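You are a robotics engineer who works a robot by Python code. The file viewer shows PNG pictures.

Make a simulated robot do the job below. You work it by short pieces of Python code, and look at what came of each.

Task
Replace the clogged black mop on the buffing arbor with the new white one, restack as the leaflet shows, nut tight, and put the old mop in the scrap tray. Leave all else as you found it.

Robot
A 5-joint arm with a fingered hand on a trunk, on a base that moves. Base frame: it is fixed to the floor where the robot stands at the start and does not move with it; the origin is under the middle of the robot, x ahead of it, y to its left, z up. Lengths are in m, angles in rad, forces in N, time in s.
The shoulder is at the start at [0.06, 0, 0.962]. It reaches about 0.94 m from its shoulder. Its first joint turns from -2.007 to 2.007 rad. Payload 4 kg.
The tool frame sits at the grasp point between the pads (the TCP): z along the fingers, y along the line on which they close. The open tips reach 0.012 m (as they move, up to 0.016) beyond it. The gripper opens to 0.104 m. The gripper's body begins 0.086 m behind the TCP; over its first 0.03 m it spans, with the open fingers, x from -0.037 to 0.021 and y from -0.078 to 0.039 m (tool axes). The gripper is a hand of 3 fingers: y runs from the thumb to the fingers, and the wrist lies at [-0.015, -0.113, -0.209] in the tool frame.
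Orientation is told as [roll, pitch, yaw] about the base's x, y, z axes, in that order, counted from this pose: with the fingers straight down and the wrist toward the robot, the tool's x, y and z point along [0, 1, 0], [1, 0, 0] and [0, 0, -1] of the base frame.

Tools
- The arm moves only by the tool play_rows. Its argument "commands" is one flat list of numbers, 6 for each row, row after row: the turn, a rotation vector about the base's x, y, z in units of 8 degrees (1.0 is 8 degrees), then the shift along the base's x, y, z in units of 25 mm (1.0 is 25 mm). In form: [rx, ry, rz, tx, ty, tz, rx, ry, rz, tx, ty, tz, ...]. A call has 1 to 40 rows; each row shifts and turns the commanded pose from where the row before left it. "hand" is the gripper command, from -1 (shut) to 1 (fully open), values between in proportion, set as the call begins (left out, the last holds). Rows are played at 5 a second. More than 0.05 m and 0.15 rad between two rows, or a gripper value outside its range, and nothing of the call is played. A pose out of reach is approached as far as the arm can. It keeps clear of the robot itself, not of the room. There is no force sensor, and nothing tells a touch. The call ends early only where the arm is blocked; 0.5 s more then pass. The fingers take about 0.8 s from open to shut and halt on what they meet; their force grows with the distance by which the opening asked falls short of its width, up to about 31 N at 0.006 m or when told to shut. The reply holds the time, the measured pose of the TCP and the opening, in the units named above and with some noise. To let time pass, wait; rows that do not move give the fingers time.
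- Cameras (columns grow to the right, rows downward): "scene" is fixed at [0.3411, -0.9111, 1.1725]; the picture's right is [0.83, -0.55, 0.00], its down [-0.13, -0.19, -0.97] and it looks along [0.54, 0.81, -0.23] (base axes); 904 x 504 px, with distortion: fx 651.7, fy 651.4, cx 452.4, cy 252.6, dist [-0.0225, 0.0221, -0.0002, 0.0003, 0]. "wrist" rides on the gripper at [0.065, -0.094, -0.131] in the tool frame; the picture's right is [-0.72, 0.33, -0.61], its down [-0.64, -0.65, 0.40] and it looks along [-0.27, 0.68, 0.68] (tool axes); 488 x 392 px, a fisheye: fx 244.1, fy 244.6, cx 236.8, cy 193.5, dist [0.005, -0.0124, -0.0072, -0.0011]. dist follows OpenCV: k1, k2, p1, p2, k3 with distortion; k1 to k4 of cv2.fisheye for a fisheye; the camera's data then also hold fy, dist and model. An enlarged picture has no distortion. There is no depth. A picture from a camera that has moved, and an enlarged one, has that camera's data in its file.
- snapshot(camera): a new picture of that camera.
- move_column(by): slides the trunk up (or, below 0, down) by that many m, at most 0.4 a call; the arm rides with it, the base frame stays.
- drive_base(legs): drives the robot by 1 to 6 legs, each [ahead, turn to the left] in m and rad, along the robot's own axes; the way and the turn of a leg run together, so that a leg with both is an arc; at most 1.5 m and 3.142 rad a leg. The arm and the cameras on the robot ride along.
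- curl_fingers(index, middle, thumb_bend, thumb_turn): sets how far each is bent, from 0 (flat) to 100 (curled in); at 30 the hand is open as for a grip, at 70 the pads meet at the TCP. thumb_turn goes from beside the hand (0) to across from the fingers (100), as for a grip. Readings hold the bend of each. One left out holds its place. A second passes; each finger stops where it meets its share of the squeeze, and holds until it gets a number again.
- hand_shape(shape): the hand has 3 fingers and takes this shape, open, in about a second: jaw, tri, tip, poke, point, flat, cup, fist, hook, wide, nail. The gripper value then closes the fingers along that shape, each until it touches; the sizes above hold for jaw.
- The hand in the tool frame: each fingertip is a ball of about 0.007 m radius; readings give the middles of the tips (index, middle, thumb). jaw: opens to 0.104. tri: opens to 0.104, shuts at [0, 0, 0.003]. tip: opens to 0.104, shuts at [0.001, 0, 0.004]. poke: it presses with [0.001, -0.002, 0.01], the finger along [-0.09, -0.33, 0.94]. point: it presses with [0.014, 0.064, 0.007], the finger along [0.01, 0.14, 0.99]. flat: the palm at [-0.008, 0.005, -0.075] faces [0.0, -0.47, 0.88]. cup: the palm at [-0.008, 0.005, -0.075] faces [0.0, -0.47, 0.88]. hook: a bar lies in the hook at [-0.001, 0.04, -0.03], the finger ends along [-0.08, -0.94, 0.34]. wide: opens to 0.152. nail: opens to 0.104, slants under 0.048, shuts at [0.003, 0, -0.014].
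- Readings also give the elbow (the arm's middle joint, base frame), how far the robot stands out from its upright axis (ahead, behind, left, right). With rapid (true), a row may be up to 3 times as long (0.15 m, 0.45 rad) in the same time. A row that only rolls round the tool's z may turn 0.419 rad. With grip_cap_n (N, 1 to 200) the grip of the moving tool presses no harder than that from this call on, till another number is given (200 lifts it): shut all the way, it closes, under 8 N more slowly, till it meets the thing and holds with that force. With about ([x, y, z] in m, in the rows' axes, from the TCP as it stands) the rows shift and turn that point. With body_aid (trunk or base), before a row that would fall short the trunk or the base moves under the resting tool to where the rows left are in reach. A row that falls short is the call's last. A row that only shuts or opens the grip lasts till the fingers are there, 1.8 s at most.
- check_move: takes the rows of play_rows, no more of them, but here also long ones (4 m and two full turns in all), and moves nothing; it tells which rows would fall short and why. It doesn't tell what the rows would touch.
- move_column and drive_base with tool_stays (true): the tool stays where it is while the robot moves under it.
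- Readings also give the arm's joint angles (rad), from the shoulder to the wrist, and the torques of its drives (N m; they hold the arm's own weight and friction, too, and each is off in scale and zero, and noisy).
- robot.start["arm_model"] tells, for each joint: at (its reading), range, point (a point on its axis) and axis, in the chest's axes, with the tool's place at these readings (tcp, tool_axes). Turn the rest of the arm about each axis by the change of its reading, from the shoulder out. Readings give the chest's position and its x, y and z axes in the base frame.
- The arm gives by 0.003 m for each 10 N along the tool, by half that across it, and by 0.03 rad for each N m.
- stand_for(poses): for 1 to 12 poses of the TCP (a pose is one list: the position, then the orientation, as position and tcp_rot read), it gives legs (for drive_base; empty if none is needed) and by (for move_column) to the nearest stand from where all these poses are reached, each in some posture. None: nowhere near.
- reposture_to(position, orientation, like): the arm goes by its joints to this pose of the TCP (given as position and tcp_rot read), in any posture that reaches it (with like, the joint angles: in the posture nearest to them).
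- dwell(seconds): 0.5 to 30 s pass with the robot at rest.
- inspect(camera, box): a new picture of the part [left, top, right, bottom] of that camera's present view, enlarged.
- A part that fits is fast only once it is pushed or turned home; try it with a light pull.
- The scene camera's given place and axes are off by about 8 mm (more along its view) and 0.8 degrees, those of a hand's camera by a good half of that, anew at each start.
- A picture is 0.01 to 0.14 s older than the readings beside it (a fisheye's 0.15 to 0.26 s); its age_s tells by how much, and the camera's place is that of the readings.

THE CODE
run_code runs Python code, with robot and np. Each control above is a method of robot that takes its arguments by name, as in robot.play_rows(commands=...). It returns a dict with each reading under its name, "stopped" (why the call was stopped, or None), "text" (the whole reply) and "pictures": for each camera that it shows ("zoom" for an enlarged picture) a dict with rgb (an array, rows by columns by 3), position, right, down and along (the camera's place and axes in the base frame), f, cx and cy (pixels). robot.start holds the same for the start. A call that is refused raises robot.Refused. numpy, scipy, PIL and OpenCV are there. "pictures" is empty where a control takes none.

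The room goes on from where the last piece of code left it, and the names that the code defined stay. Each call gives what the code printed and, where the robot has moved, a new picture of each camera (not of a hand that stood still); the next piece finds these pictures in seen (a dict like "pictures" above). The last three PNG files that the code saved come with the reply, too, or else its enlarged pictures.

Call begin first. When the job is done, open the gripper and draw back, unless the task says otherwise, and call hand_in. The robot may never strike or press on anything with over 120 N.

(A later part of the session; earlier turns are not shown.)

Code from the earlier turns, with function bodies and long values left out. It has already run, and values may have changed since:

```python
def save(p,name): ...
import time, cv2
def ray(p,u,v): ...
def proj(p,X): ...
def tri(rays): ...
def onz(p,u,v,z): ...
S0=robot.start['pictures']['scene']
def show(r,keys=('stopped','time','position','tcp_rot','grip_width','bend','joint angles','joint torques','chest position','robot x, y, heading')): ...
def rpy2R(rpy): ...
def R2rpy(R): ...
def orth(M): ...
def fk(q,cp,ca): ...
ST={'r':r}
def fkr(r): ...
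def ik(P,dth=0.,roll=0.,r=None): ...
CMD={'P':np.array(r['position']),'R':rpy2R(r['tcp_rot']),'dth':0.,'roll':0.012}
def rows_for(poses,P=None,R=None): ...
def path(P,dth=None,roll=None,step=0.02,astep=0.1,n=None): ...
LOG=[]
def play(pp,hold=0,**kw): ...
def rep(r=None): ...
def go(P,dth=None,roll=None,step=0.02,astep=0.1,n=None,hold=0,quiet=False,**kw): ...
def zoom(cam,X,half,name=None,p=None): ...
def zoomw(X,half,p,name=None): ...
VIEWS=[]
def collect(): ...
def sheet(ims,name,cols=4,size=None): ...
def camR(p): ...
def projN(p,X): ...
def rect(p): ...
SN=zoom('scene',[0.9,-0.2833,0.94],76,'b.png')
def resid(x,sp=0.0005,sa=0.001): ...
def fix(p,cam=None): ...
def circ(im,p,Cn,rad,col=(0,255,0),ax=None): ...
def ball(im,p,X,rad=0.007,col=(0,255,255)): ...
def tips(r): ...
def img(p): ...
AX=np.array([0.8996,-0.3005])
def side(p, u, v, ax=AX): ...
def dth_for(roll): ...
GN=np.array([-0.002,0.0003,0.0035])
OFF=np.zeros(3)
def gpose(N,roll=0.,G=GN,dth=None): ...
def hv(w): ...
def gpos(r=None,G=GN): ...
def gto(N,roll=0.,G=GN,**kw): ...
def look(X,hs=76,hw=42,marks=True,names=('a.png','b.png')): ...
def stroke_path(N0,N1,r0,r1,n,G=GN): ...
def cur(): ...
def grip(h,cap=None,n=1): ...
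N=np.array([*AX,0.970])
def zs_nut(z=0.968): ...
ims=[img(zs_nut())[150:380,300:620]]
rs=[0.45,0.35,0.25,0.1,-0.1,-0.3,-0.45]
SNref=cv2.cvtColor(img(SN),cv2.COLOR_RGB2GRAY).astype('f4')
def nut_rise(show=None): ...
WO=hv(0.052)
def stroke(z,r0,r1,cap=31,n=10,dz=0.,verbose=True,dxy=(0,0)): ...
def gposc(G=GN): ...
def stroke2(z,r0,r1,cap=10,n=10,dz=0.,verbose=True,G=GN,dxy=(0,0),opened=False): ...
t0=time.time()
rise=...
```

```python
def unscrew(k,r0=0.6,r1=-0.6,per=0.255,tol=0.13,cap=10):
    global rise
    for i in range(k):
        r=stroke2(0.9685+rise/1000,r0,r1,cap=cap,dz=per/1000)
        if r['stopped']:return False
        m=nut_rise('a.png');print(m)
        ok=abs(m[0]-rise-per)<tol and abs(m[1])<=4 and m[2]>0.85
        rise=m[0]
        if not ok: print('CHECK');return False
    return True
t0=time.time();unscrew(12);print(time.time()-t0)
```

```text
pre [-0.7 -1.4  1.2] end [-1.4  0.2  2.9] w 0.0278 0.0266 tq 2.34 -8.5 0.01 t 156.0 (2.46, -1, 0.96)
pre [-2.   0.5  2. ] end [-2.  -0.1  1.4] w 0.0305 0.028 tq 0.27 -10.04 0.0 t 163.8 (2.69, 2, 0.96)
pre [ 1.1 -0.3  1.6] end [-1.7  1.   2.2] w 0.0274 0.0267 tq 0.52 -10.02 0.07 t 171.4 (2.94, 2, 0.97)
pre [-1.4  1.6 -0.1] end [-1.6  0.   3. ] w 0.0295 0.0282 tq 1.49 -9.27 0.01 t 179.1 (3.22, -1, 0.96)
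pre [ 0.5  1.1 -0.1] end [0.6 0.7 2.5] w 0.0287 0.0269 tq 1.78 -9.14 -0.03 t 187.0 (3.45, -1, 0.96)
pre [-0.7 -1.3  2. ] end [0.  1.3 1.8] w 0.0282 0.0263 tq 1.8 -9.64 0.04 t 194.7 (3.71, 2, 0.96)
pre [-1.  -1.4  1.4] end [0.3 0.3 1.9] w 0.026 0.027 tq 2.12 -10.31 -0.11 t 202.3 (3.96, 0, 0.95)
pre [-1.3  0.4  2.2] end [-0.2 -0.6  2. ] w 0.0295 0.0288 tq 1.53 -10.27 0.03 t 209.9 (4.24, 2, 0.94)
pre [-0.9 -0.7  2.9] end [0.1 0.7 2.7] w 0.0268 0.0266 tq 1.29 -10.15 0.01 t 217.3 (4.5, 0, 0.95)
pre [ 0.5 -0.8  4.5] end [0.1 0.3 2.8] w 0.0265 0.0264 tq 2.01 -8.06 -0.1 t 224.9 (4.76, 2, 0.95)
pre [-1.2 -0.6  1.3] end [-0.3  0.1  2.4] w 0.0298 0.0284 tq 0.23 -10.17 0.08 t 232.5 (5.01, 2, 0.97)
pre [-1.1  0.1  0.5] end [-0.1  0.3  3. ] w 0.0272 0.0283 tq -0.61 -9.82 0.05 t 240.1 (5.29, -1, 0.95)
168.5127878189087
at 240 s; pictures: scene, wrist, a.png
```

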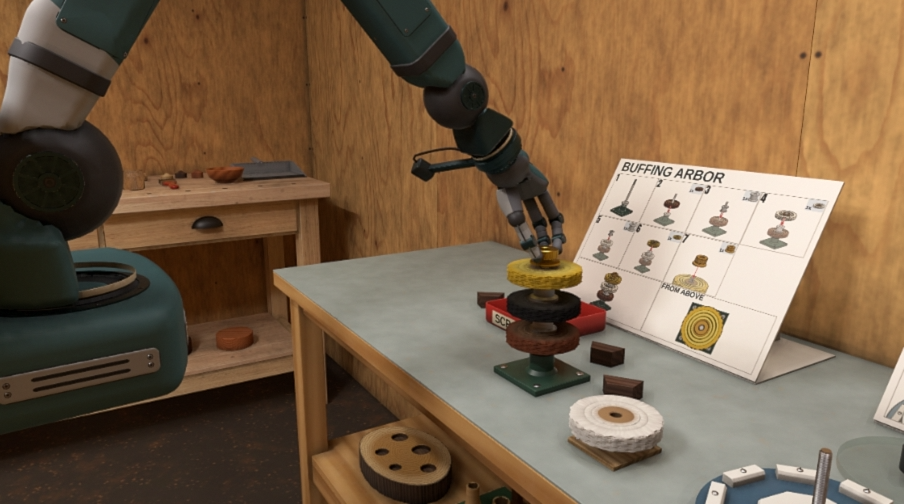

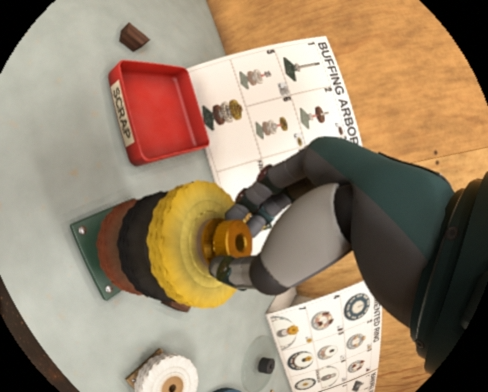

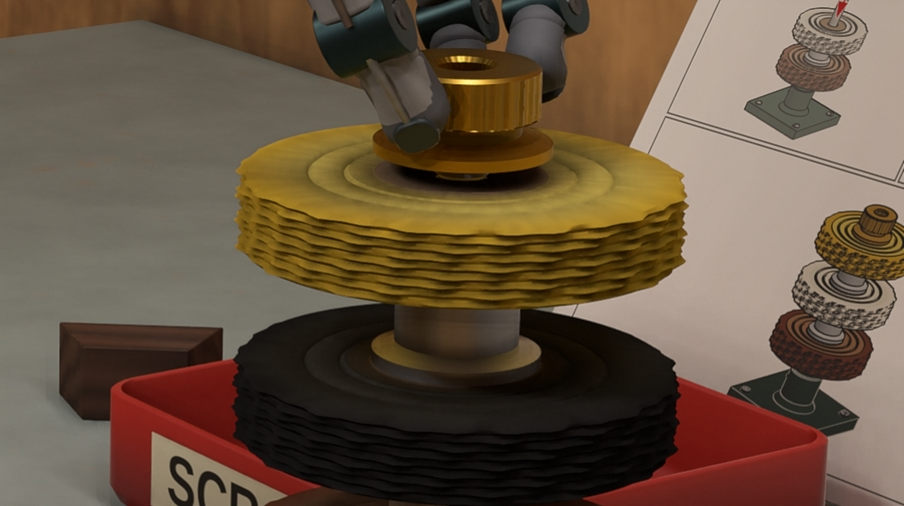

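```python
ZG=0.9677
def unscrew(k,r0=0.6,r1=-0.6,per=0.255,tol=0.13,cap=10):
    global rise
    for i in range(k):
        r=stroke2(ZG+rise/1000,r0,r1,cap=cap,dz=per/1000)
        if r['stopped']:return False
        m=nut_rise('a.png');print(m)
        ok=abs(m[0]-rise-per)<tol and abs(m[1])<=4 and m[2]>0.85
        rise=m[0]
        if not ok: print('CHECK');return False
    return True
t0=time.time();unscrew(16);print(time.time()-t0)
```

```text
pre [-1.1  0.8  2.6] end [0.  0.9 3.5] w 0.0298 0.0271 tq 0.99 -8.6 -0.03 t 247.7 (5.55, 1, 0.95)
pre [-0.5  1.2  2.1] end [-0.1  1.9  3.5] w 0.0279 0.0272 tq 1.55 -8.85 0.01 t 255.4 (5.81, 0, 0.94)
pre [ 0.9 -0.3  3.2] end [-0.8  1.   3.8] w 0.027 0.0265 tq 1.0 -9.41 0.01 t 263.5 (6.1, 1, 0.95)
pre [-1.6 -0.5  3. ] end [-0.5  1.   4.1] w 0.0292 0.0267 tq 1.14 -8.88 -0.07 t 271.3 (6.33, 0, 0.95)
pre [-1.6  1.1  4.7] end [-0.4  0.2  3.9] w 0.0286 0.0278 tq 0.63 -8.68 0.03 t 279.1 (6.61, 2, 0.96)
pre [-0.6  1.1  4.4] end [-1.1  0.4  4.3] w 0.0296 0.0273 tq 1.72 -8.32 0.04 t 286.9 (6.85, 0, 0.95)
pre [ 0.5 -0.5  4.4] end [-0.4  1.2  4.5] w 0.0282 0.0272 tq 1.93 -9.7 0.05 t 294.5 (7.99, 2, 0.66)
CHECK
93.65124702453613
at 295 s; pictures: scene, wrist, a.png
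```

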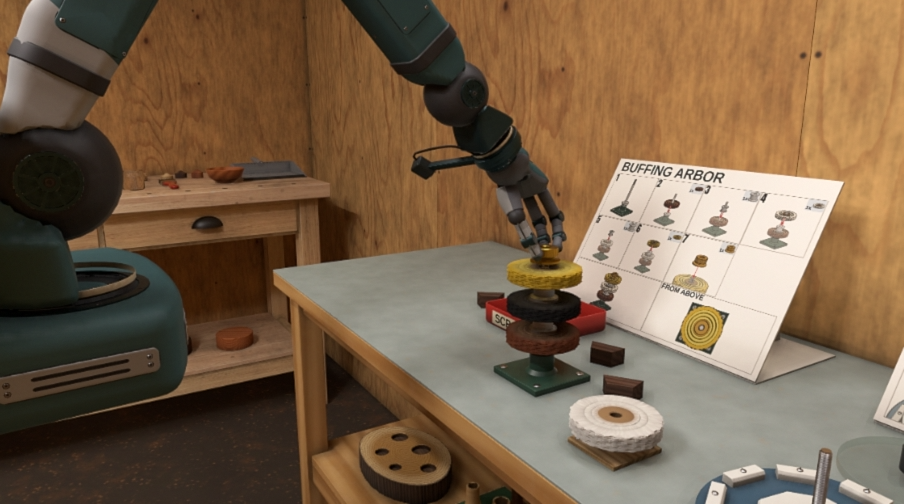

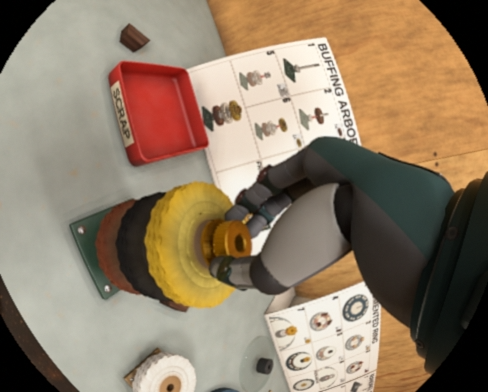

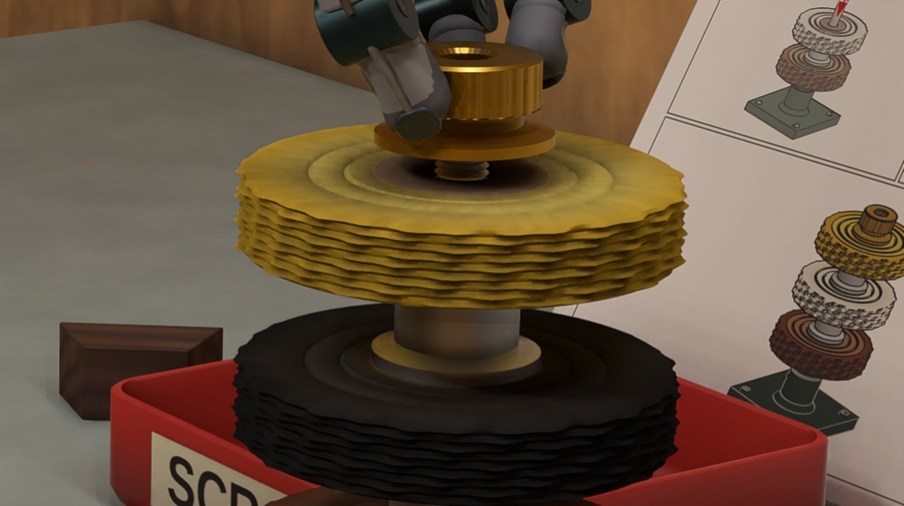

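```python
def nut_rise(show=None):
    z=zoom('scene',[0.9,-0.2833,0.94],76)
    g=cv2.cvtColor(img(z),cv2.COLOR_RGB2GRAY).astype('f4');ST['nz']=z
    if show: save(z,show)
    g=np.pad(g,((60,0),(0,0)),mode='edge')
    T=SNref[76:114,456:504]
    c=cv2.matchTemplate(g[0:190,444:516],T,cv2.TM_CCOEFF_NORMED);_,mx,_,(a,b)=cv2.minMaxLoc(c)
    d=0
    if 0<b<c.shape[0]-1: d=0.5*(c[b-1,a]-c[b+1,a])/(c[b-1,a]-2*c[b,a]+c[b+1,a])
    dv=b+d-60-76
    return round(float(side(SN,465,86+dv)[1]-side(SN,465,86)[1])*1000,2),a-12,round(mx,2)
print(nut_rise());rep()
print([ (l[1]['time'],l[1]['chest position'][2],round((l[1]['position'][2]-l[0]['P'][2])*1000,1)) for l in LOG[-90::3]])
look([*AX,0.975],hw=50);
```

```text
(8.03, 3, 0.67)
t 294.5 pos [0.8976, -0.2965, 0.9818] err mm [-0.4  1.2  4.5] rot err [ 0.004 -0.    -0.005] w 0.0272 bend [61.0, 60.0, 58.0, 100.0] tq [1.93, -9.7, 0.16, -4.01, 0.07, -0.23, 0.05] cz 1.1117
[(91.7, 1.111, np.float64(1.2)), (94.9, 1.1117, np.float64(0.4)), (100.1, 1.1116, np.float64(1.4)), (104.9, 1.1117, np.float64(1.7)), (110.4, 1.1117, np.float64(0.7)), (117.1, 1.1117, np.float64(1.9)), (122.1, 1.1117, np.float64(0.9)), (128.4, 1.1117, np.float64(1.9)), (133.9, 1.1117, np.float64(0.7)), (140.4, 1.1116, np.float64(0.4)), (145.6, 1.1117, np.float64(0.5)), (152.0, 1.1117, np.float64(1.2)), (159.9, 1.1117, np.float64(2.0)), (167.5, 1.1117, np.float64(1.6)), (175.1, 1.1117, np.float64(-0.1)), (182.8, 1.1117, np.float64(-0.1)), (190.6, 1.1117, np.float64(2.0)), (198.4, 1.1117, np.float64(1.4)), (206.0, 1.1117, np.float64(2.2)), (213.6, 1.1117, np.float64(2.9)), (221.0, 1.1117, np.float64(4.5)), (228.6, 1.1117, np.float64(1.3)), (236.2, 1.1117, np.float64(0.5)), (243.7, 1.1117, np.float64(2.6)), (251.4, 1.1117, np.float64(2.2)), (259.2, 1.1117, np.float64(3.2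)), (267.2, 1.1117, np.float64(3.0)), (275.0, 1.1117, np.float64(4.7)), (282.8, 1.1117, np.float64(4.4)), (290.6, 1.1117, np.float64(4.4))]
at 295 s; pictures: a.png, b.png
```

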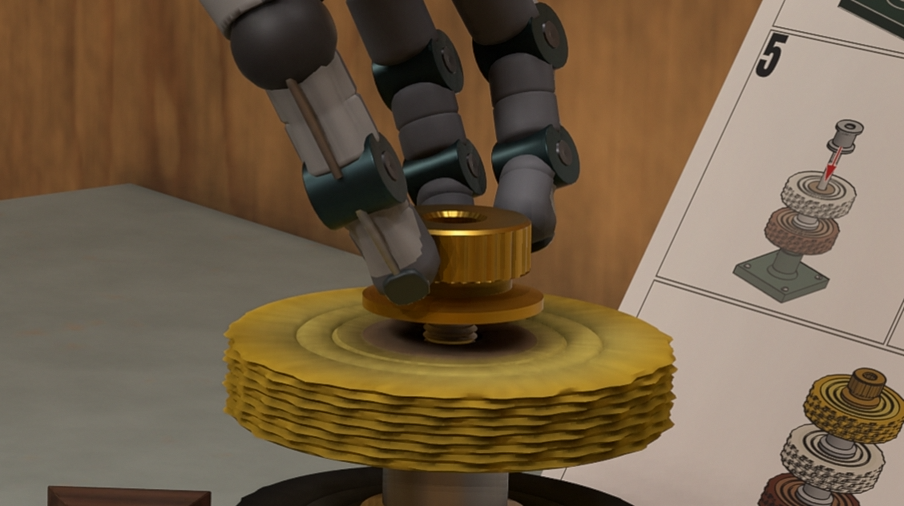

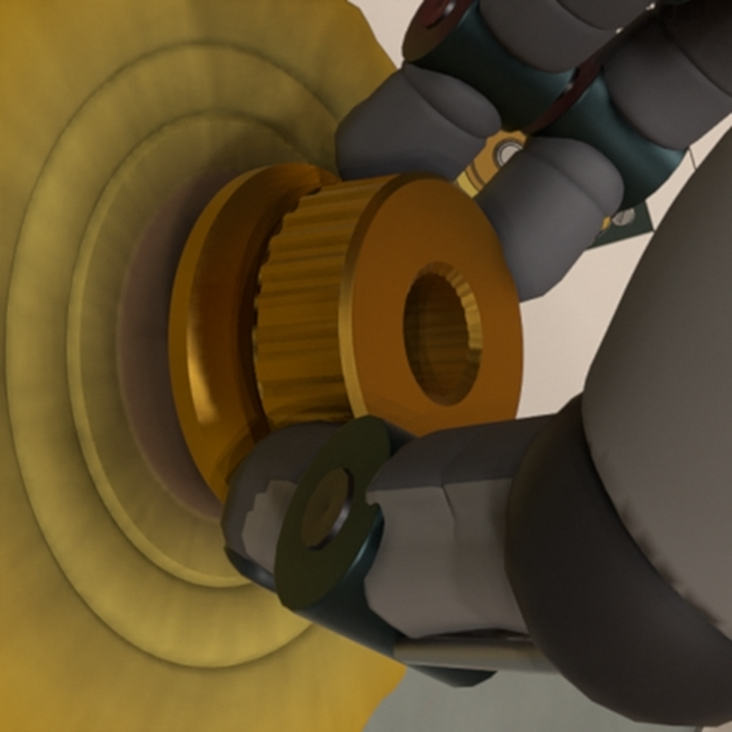

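```python
grip(WO,n=2);print(nut_rise());rep()
N=np.array([*AX,0.970+0.007])
r=play(stroke_path(gposc(),N-[0,0,0.003],CMD['roll'],0,6));rep();print(gpos()-N)
print(nut_rise('c.png'))
look([*AX,0.975],hw=50);
```

```text
(6.97, 3, 0.93)
t 295.9 pos [0.8976, -0.2981, 0.9799] err mm [-0.4 -0.4  2.6] rot err [ 0.005  0.002 -0.007] w 0.0515 bend [50.0, 50.0, 51.0, 100.0] tq [0.26, -11.03, 0.36, -5.72, 0.02, -0.7, 0.07] cz 1.1117
t 297.6 pos [0.9004, -0.2979, 0.9807] err mm [1.  0.6 3.2] rot err [ 0.003 -0.001 -0.002] w 0.0515 bend [50.0, 50.0, 51.0, 100.0] tq [0.4, -11.11, 0.02, -6.18, 0.09, -0.68, 0.07] cz 1.1117
[0.001  0.0006 0.0002]
(7.0, 12, 0.77)
at 298 s; pictures: scene, wrist, c.png, a.png, b.png
```

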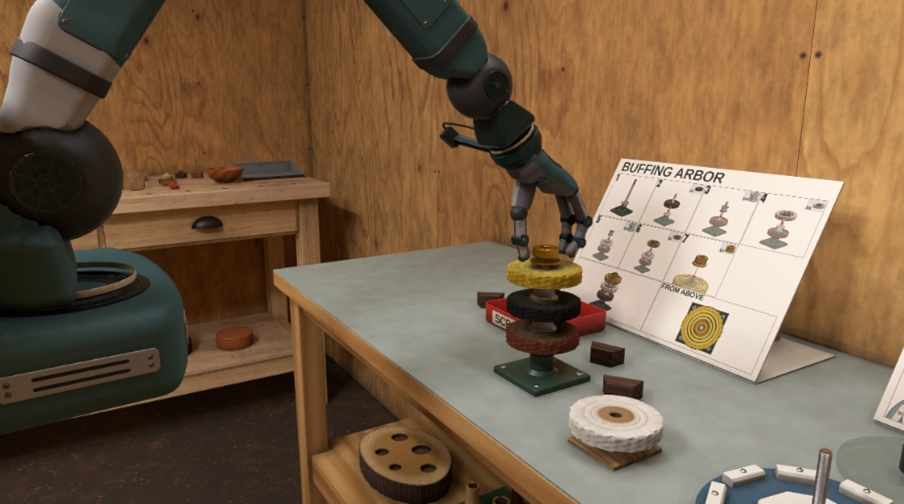

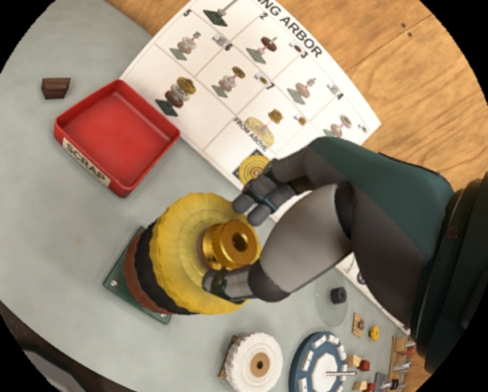

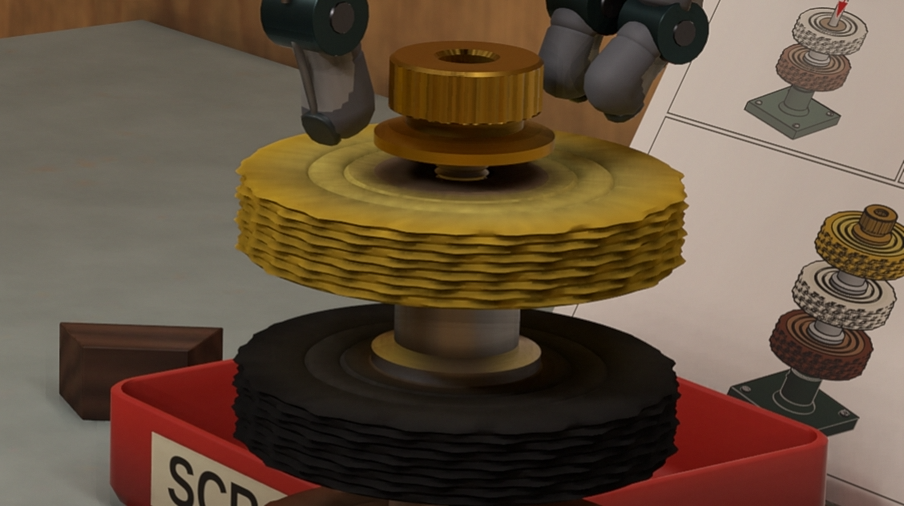

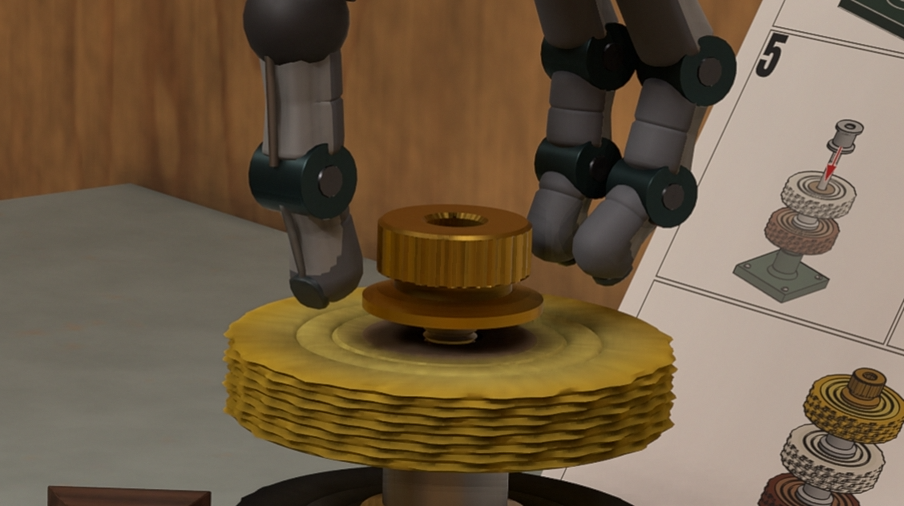

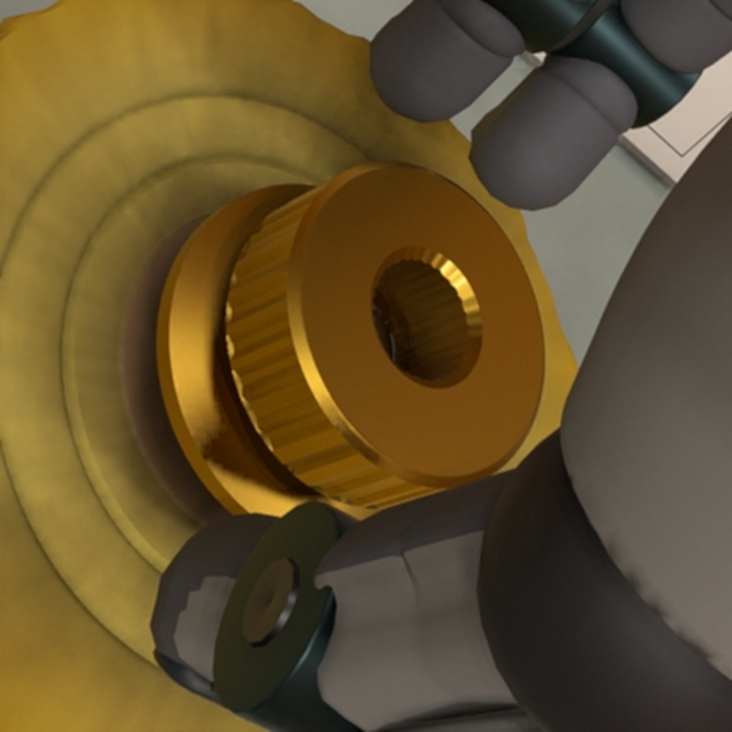

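```python
def servo(N,G=GN,roll=0.,it=3,tol=0.0005,mask=(1,1,1),step=0.005,verbose=True,dth=None):
    global OFF
    N=np.array(N,float)
    for i in range(it):
        P,R,d,ro=gpose(N,roll,G,dth);r=go(P,d,ro,step=step,quiet=True)
        if r['stopped']: return r
        g1=gpos(r,G);r=robot.dwell(seconds=0.5);ST['r']=r
        e=((g1+gpos(r,G))/2-N)*np.array(mask)
        if verbose: print('servo err',np.round(e*1000,1),'OFF',np.round(OFF*1000,1))
        if np.abs(e).max()<tol or i==it-1: break
        OFF=OFF-0.8*e
    return r
OFF=np.array([-0.0005,-0.0003,-0.003])
servo(N)
r=grip(-1,cap=8,n=2);rep();print(gpos()-N,r['fingertips'])
for dz in (0.002,0.004):
    r=gto(N+[0,0,dz],step=0.001);print(gpos()-N,nut_rise('c.png'))
look([*AX,0.975],hw=50);
```

```text
servo err [-0.7 -1.5 -0.2] OFF [-0.5 -0.3 -3. ]
servo err [-0.5  0.8  0.3] OFF [ 0.   0.9 -2.9]
servo err [ 0.1 -0.7 -0.3] OFF [ 0.4  0.2 -3.1]
t 302.2 pos [0.8997, -0.2992, 0.98] err mm [-0.1 -0.9  2.6] rot err [ 0.002 -0.    -0.003] w 0.0282 bend [60.0, 60.0, 58.0, 100.0] tq [0.23, -11.13, 0.06, -6.09, 0.06, -0.47, 0.11] cz 1.1117
[ 0.0003 -0.0007 -0.0005] [[0.0067, 0.0204, 0.0034], [-0.0109, 0.0197, 0.0037], [0.0002, -0.0233, 0.003]]
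t 303.1 pos [0.8991, -0.2992, 0.9836] err mm [-0.7 -0.9  4.2] rot err [ 0.002 -0.    -0.003] w 0.0278 bend [60.0, 60.0, 58.0, 100.0] tq [-0.61, -11.82, 0.26, -6.53, 0.13, -0.65, 0.12] cz 1.1117
[-0.0003 -0.0007  0.0031] (10.09, 12, 0.82)
t 304.1 pos [0.899, -0.2984, 0.9857] err mm [-0.8 -0.1  4.3] rot err [ 0.002 -0.    -0.003] w 0.0278 bend [60.0, 60.0, 58.0, 100.0] tq [0.45, -11.53, -0.67, -6.55, 0.09, -0.67, 0.03] cz 1.1117
[-0.0004  0.0001  0.0052] (11.69, 12, 0.82)
at 304 s; pictures: scene, wrist, c.png, a.png, b.png
```

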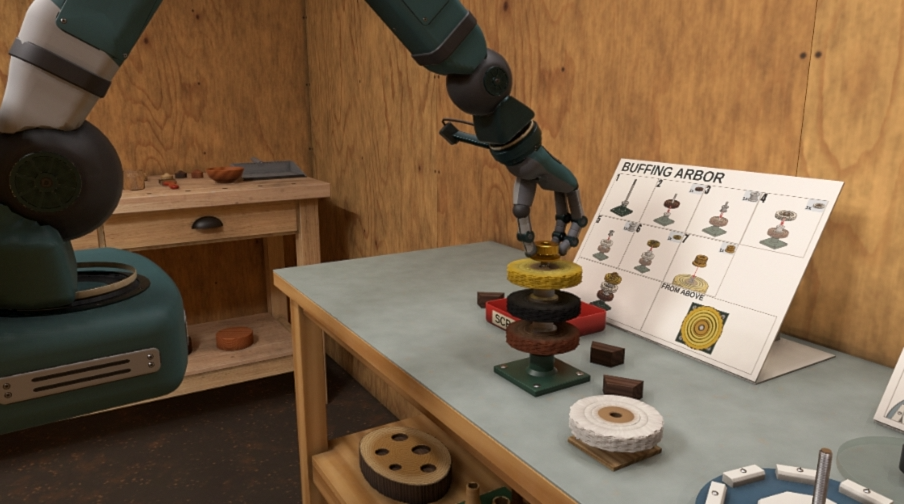

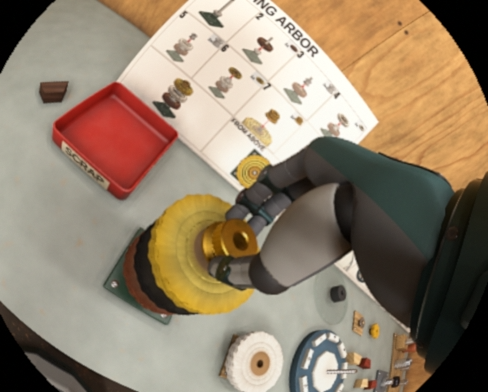

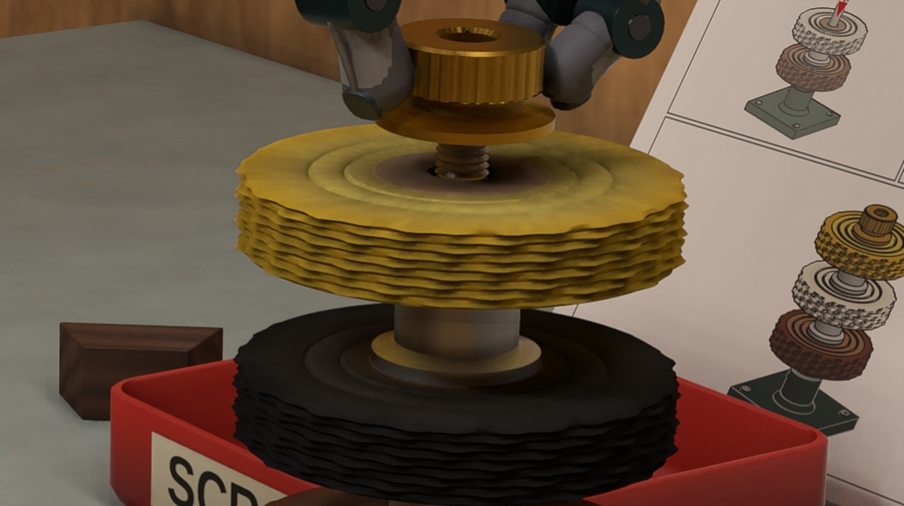

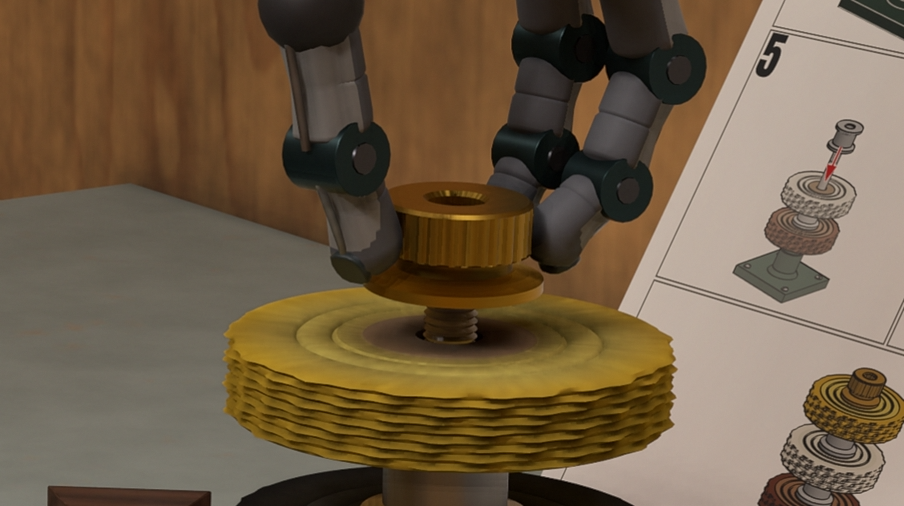

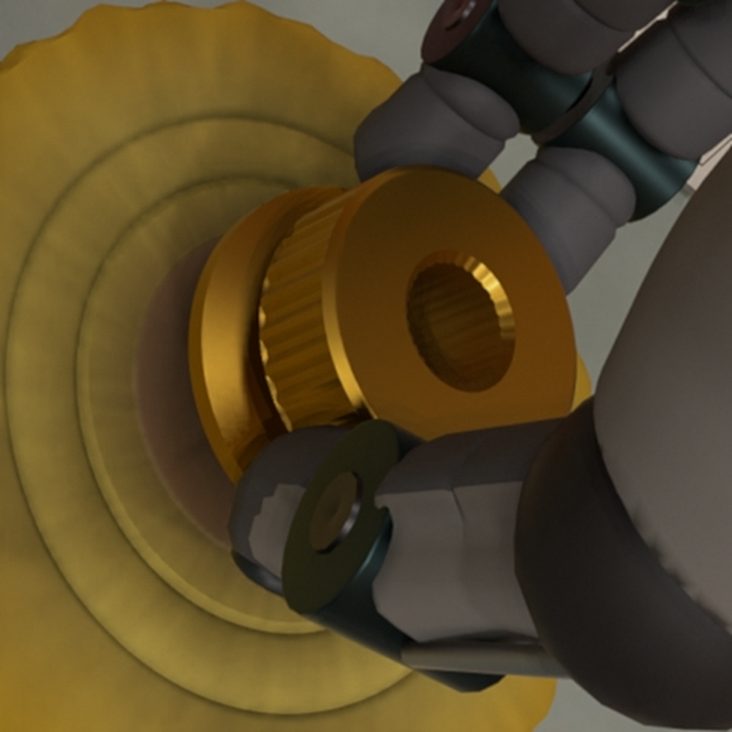

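```python
r=gto(N+[0,0,0.016],step=0.002)
r=gto(N+[0,0,0.05],step=0.008)
Sf=fix(S0)
for n,(u,v) in dict(corner=(275,270),edge=(575,503),blk0=(490,306),blk1=(607,365),blk2=(622,399),blue=(697,500)).items(): print(n,onz(Sf,u,v,0.801))
V=fix(VIEWS[0]['full']);V2=fix(VIEWS[2]['full']);V5=fix(VIEWS[5]['full'])
print(tri([ray(V,93,107),ray(V2,75,72),ray(V5,76,150)]))
print(tri([ray(V,143,147),ray(V2,132,111),ray(V5,141,153)]))
print(tri([ray(V,104,193),ray(V2,87,170),ray(V5,132,217)]))
print(tri([ray(V,48,150),ray(V2,29,124),ray(V5,57,211)]))
look([*AX,0.99],hw=60);
```

```text
t 305.7 pos [0.8993, -0.2994, 0.9965] err mm [-0.5 -1.1  3.1] rot err [ 0.002 -0.    -0.003] w 0.0262 bend [60.0, 60.0, 59.0, 100.0] tq [-0.05, -12.34, 0.26, -7.14, 0.03, -0.64, 0.08] cz 1.1117
t 307.0 pos [0.9006, -0.2983, 1.0299] err mm [ 0.8 -0.   2.5] rot err [ 0.002 -0.    -0.003] w 0.0252 bend [60.0, 60.0, 59.0, 100.0] tq [0.4, -10.73, 0.04, -6.7, 0.18, -0.71, 0.07] cz 1.1117
corner [0.7804 0.4623 0.801 ]
edge [ 0.7308 -0.5427  0.801 ]
blk0 [ 1.0255 -0.0133  0.801 ]
blk1 [ 1.001 -0.327  0.801]
blk2 [ 0.9357 -0.4148  0.801 ]
blue [ 0.8309 -0.6041  0.801 ]
(array([ 1.1135, -0.0773,  0.8314]), [np.float64(0.0022240900687779098), np.float64(0.001929821566390742), np.float64(0.002411312656285365)])
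(array([ 1.0959, -0.2226,  0.8522]), [np.float64(0.005287297288093015), np.float64(0.0031088010190698707), np.float64(0.00737556928469079)])
(array([ 0.9735, -0.2136,  0.8319]), [np.float64(0.003412101840994398), np.float64(0.0032410708397318682), np.float64(0.003946920627343037)])
(array([ 0.9847, -0.0636,  0.8122]), [np.float64(0.005045007116576736), np.float64(0.011784655482964212), np.float64(0.006874207995866984)])
at 307 s; pictures: scene, wrist, a.png, b.png
```

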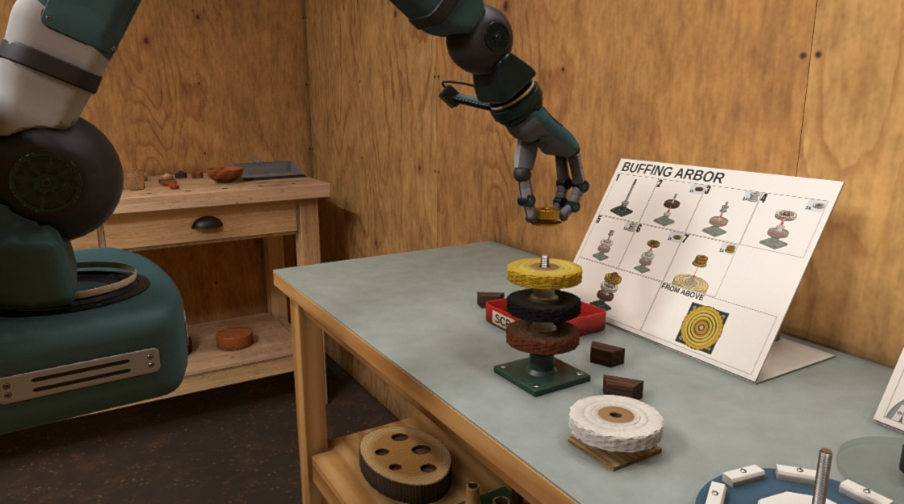

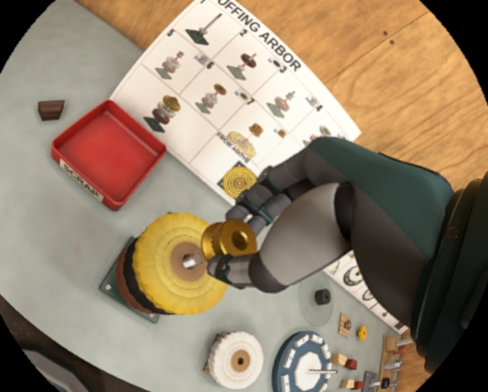

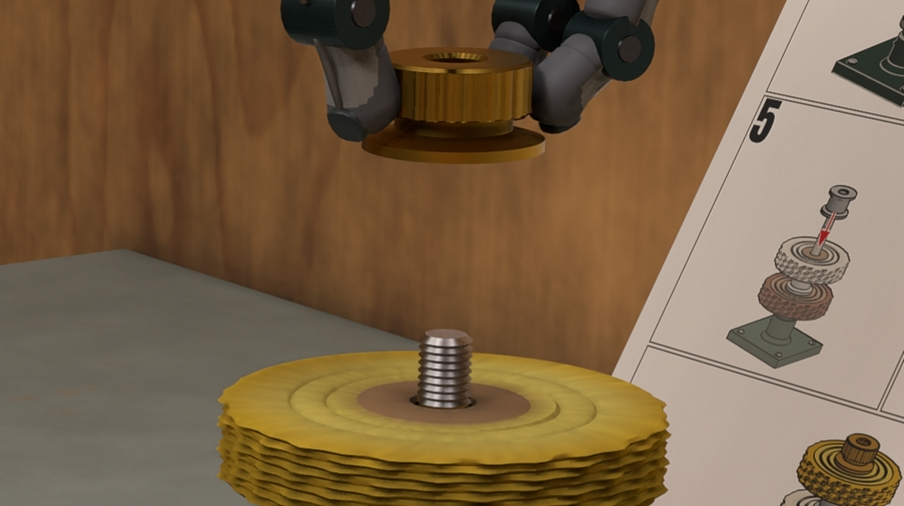

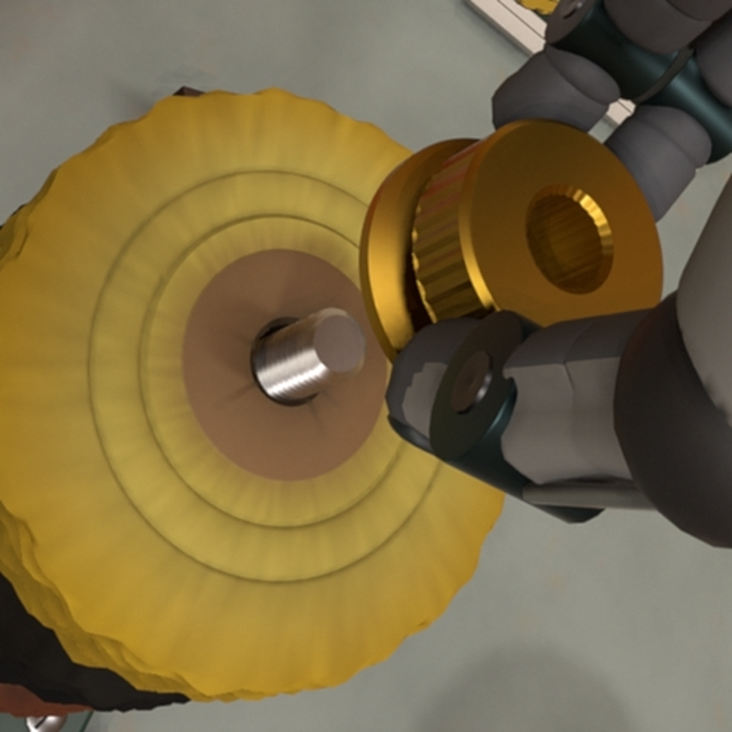

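```python
zs=ST['zs'];print(side(zs,457,57),side(zs,363,148),side(zs,545,152),gpos())
print('shaft',side(zs,446,333),side(zs,419,370),side(zs,472,372))
print(tri([ray(fix(zs),447,334),ray(fix(ST['zw']),339*488/732,343*488/732)]))
PN=np.array([0.84,0.07])
gto([*PN,1.0],step=0.02)
gto([*PN,0.84],step=0.015)
servo([*PN,0.822],it=2)
look([*PN,0.815],hw=60);rep()
```

```text
[0.0003 1.0344] [-0.0197  1.0135] [0.0201 1.0137] [ 0.9008 -0.3003  1.0264]
shaft [-0.0002  0.9721] [-0.0059  0.9634] [0.0059 0.9633]
(array([ 0.9007, -0.3004,  0.9721]), [np.float64(0.0008078546115117236), np.float64(0.0008078546115118885)])
t 311.4 pos [0.84, 0.0728, 1.0041] err mm [1.  1.1 3.7] rot err [ 0.003  0.003 -0.004] w 0.0259 bend [60.0, 60.0, 59.0, 100.0] tq [-0.5, -13.32, 0.02, -7.12, 0.06, -0.66, 0.12] cz 1.1117
t 314.1 pos [0.8357, 0.0723, 0.8456] err mm [-3.3  0.6  5.2] rot err [ 0.003  0.003 -0.004] w 0.0265 bend [61.0, 60.0, 59.0, 100.0] tq [1.04, -14.43, 0.38, -5.08, 0.03, -0.75, 0.06] cz 1.1117
servo err [0.1 1.  0.3] OFF [ 0.4  0.2 -3.1]
servo err [-0.3 -1.   0.3] OFF [ 0.3 -0.6 -3.4]
t 316.7 pos [0.8383, 0.0706, 0.8256] err mm [-0.7 -0.3  3.5] rot err [ 0.005  0.001 -0.004] w 0.0265 bend [60.0, 60.0, 59.0, 100.0] tq [0.33, -14.92, -0.38, -5.11, 0.1, -0.79, 0.06] cz 1.1117
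at 317 s; pictures: scene, wrist, a.png, b.png
```

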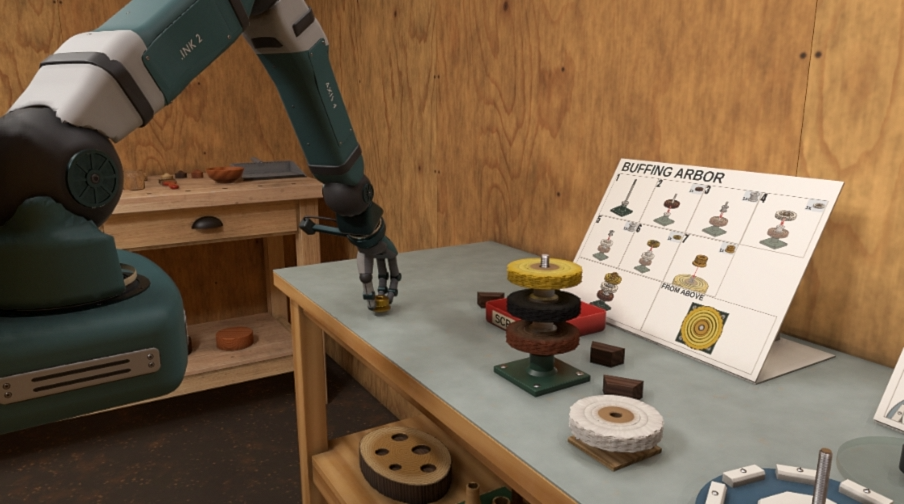

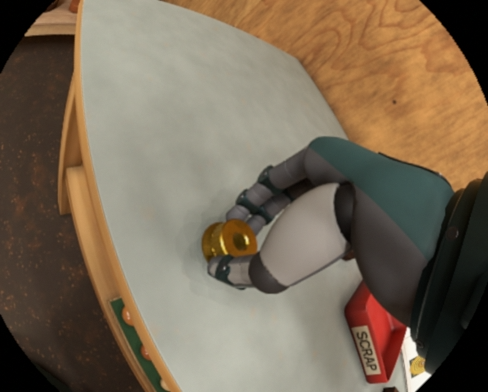

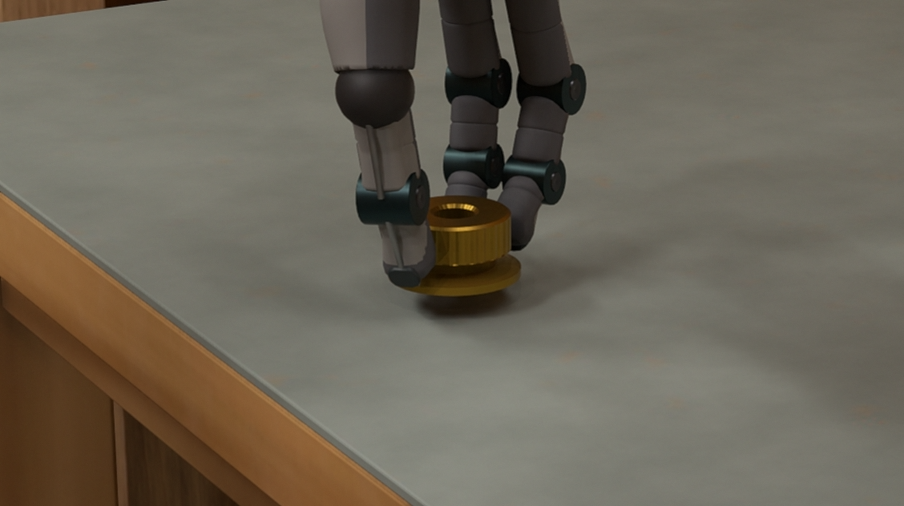

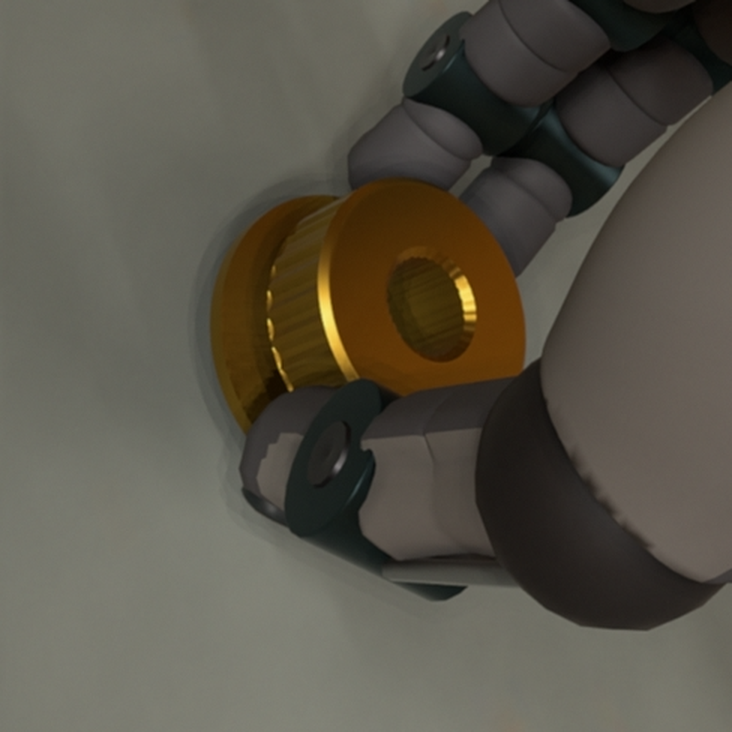

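```python
def track(ref,cur_,box,sr=40):
    x0,y0,x1,y1=box
    a=cv2.cvtColor(img(ref),cv2.COLOR_RGB2GRAY).astype('f4');b=cv2.cvtColor(img(cur_),cv2.COLOR_RGB2GRAY).astype('f4')
    b=np.pad(b,sr,mode='edge')
    c=cv2.matchTemplate(b[y0:y1+2*sr,x0:x1+2*sr],a[y0:y1,x0:x1],cv2.TM_CCOEFF_NORMED);_,mx,_,(u,v)=cv2.minMaxLoc(c)
    return u-sr,v-sr,round(mx,2)
ref=ST['zs']
for z in (0.817,0.815,0.8135,0.812):
    gto([*PN,z],step=0.002,quiet=True);zz=zoom('scene',[*PN,0.815],76,'a.png',p=fix(S0));print(z,gpos(),track(ref,zz,(438,200,510,265)),ST['r']['joint torques'])
```

```text
0.817 [0.839  0.0696 0.8169] (0, 16, 0.99) [0.23, -15.45, 0.21, -5.26, -0.01, -0.82, 0.05]
0.815 [0.8393 0.0701 0.8153] (3, 21, 0.99) [0.24, -15.38, 0.32, -6.15, 0.08, -0.8, 0.11]
0.8135 [0.839  0.0697 0.8142] (3, 25, 0.98) [-0.98, -14.96, -0.41, -5.26, 0.08, -0.87, 0.13]
0.812 [0.8394 0.0695 0.8116] (3, 31, 0.96) [0.72, -14.41, -0.18, -5.15, 0.07, -0.73, 0.13]
at 320 s; pictures: scene, wrist, a.png
```

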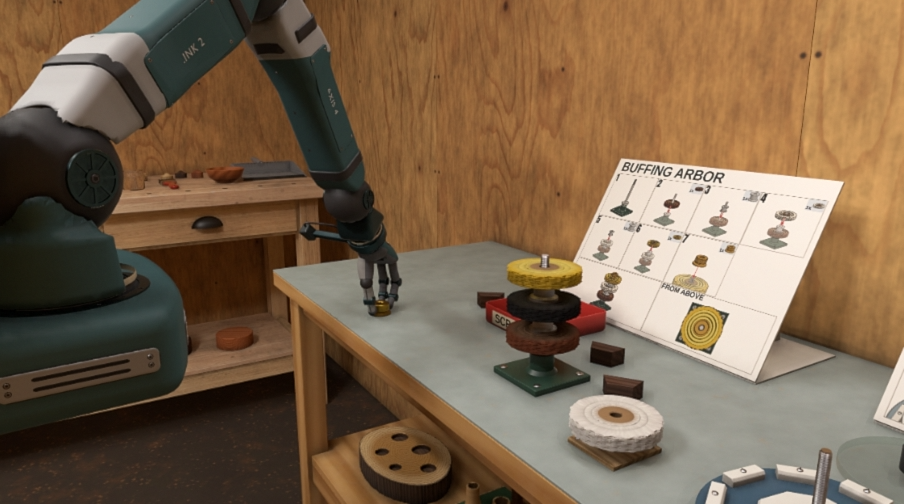

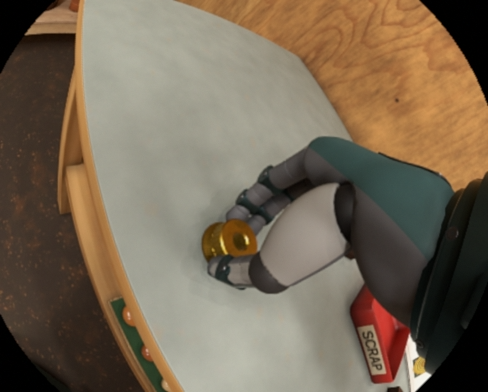

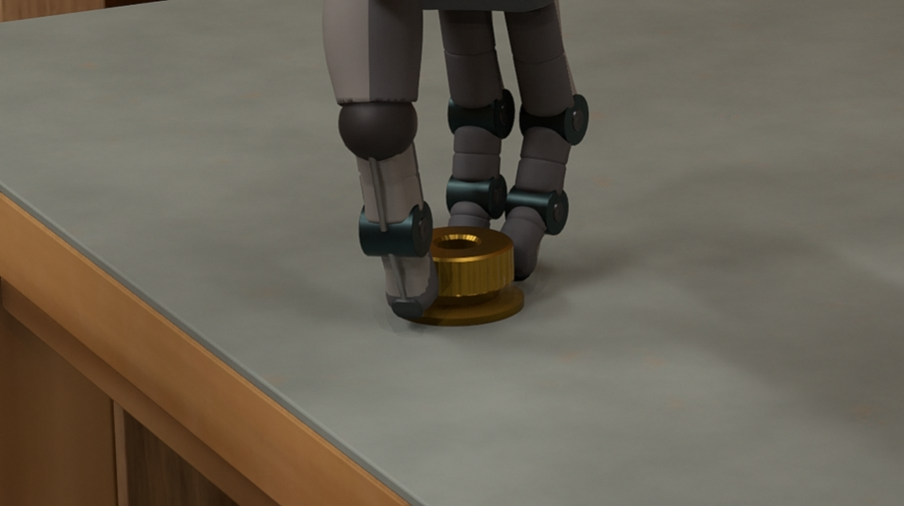

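```python
gto([*PN,0.811],step=0.002,quiet=True);zz=zoom('scene',[*PN,0.815],76,p=fix(S0));print(gpos(),track(ref,zz,(438,200,510,265)),ST['r']['joint torques'])
grip(hv(0.06),n=2)
zz=zoom('scene',[*PN,0.815],76,p=fix(S0));print(gpos(),track(ref,zz,(438,200,510,265)))
gto([*PN,0.86],step=0.01)
zs,zw=look([*PN,0.815],hw=42)
```

```text
[0.8386 0.0709 0.8119] (0, 31, 0.95) [0.74, -14.16, 0.22, -5.17, 0.11, -0.52, 0.08]
[0.8387 0.071  0.8118] (1, 30, 0.91)
t 322.9 pos [0.8383, 0.0721, 0.8654] err mm [-0.7  1.2  5.3] rot err [ 0.005  0.001 -0.004] w 0.0588 bend [47.0, 47.0, 49.0, 100.0] tq [-0.46, -13.77, 0.05, -4.37, 0.01, -0.51, 0.12] cz 1.1117
at 323 s; pictures: scene, wrist, a.png, b.png
```

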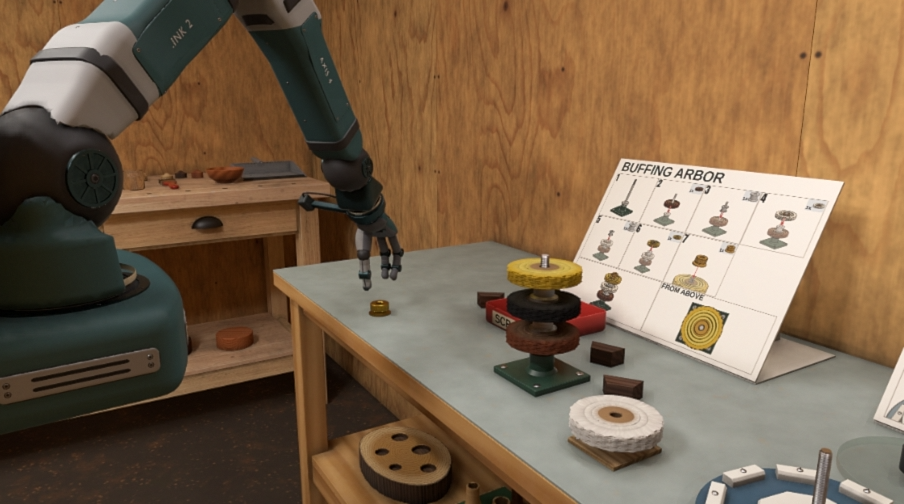

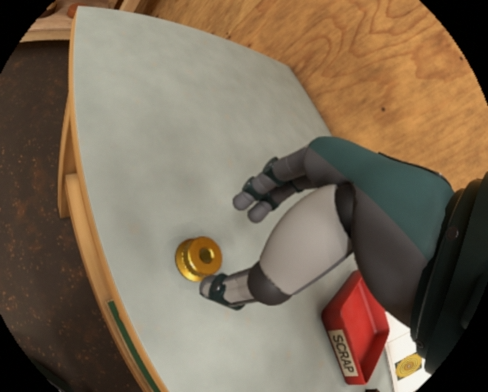

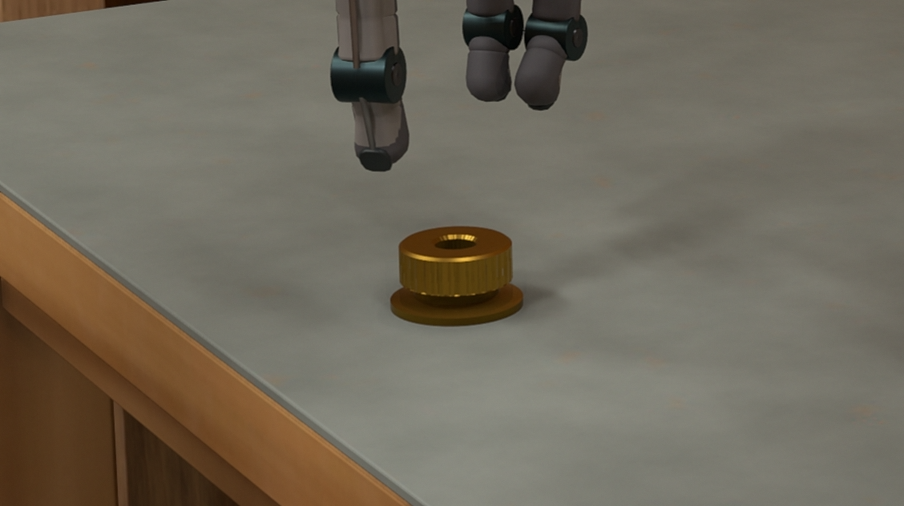

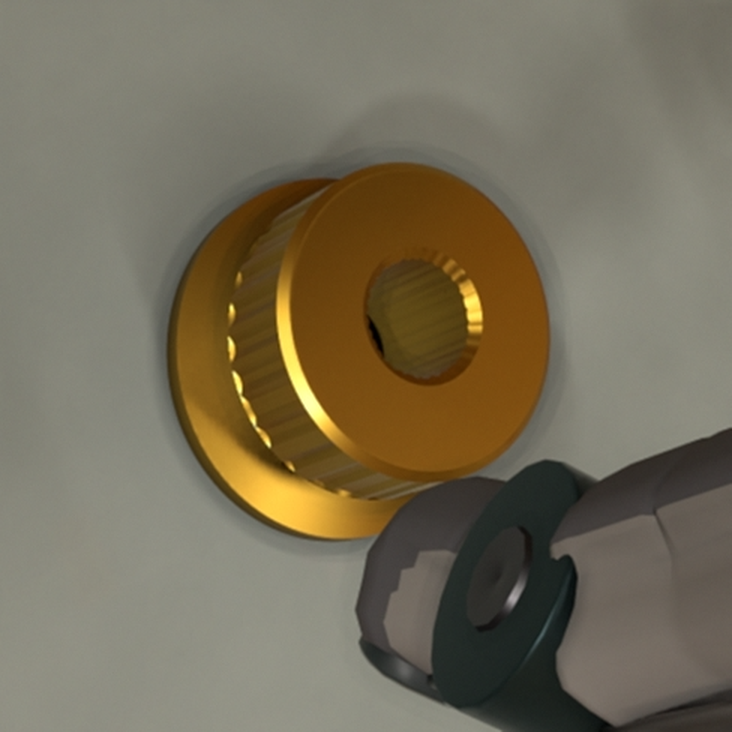

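```python
def tri2(s,w,zs=None,zw=None):
    zs=zs or ST['zs'];zw=zw or ST['zw']
    X,e=tri([ray(fix(zs),*s),ray(fix(zw),(w[0]+.5)*488/732-.5,(w[1]+.5)*488/732-.5)]);return X,round(e[0]*2000,1)
NUTP=tri2((455,241),(424,316));print(NUTP)
gto([*PN,1.03],step=0.025)
gto([*AX,1.03],step=0.025)
r=robot.hand_shape(shape='wide');ST['r']=r;print(r['grip_width'],r['fingertips'])
for h in (0.7,0.5,0.3,0.1):
    r=grip(h,cap=20,n=2);print(h,r['grip_width'],r['fingertips'])
r=grip(0.65,n=2);print(r['grip_width'],r['fingertips'])
```

```text
(array([0.8416, 0.0702, 0.8188]), np.float64(2.3))
t 324.8 pos [0.84, 0.0706, 1.0348] err mm [ 1.  -0.3  4.7] rot err [ 0.004  0.001 -0.004] w 0.0588 bend [47.0, 47.0, 49.0, 100.0] tq [0.57, -11.84, 0.1, -6.88, 0.02, -0.6, 0.15] cz 1.1116
t 328.1 pos [0.8984, -0.296, 1.0354] err mm [-1.4  3.1  5.3] rot err [ 0.005  0.007 -0.003] w 0.0588 bend [47.0, 47.0, 49.0, 100.0] tq [0.39, -10.65, -0.28, -6.39, 0.08, -0.71, 0.03] cz 1.1117
0.1494 [[0.006, 0.0813, -0.0143], [-0.0113, 0.0804, -0.0106], [-0.0002, -0.0816, -0.0139]]
0.7 0.1296 [[0.0054, 0.0713, -0.0053], [-0.0102, 0.0729, -0.0043], [0.0002, -0.0706, -0.005]]
0.5 0.1102 [[0.0066, 0.0616, 0.0022], [-0.011, 0.0631, 0.0021], [0.0002, -0.064, -0.0011]]
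0.3 0.0959 [[0.0062, 0.0555, 0.0036], [-0.0114, 0.0554, 0.0033], [0.0003, -0.0556, 0.0026]]
0.1 0.0851 [[0.0054, 0.0503, 0.0042], [-0.0113, 0.0491, 0.0038], [-0.0003, -0.0488, 0.003]]
0.1248 [[0.0059, 0.0693, -0.0044], [-0.0106, 0.0702, -0.002], [0.0004, -0.0706, -0.0037]]
at 337 s; pictures: scene, wrist
```

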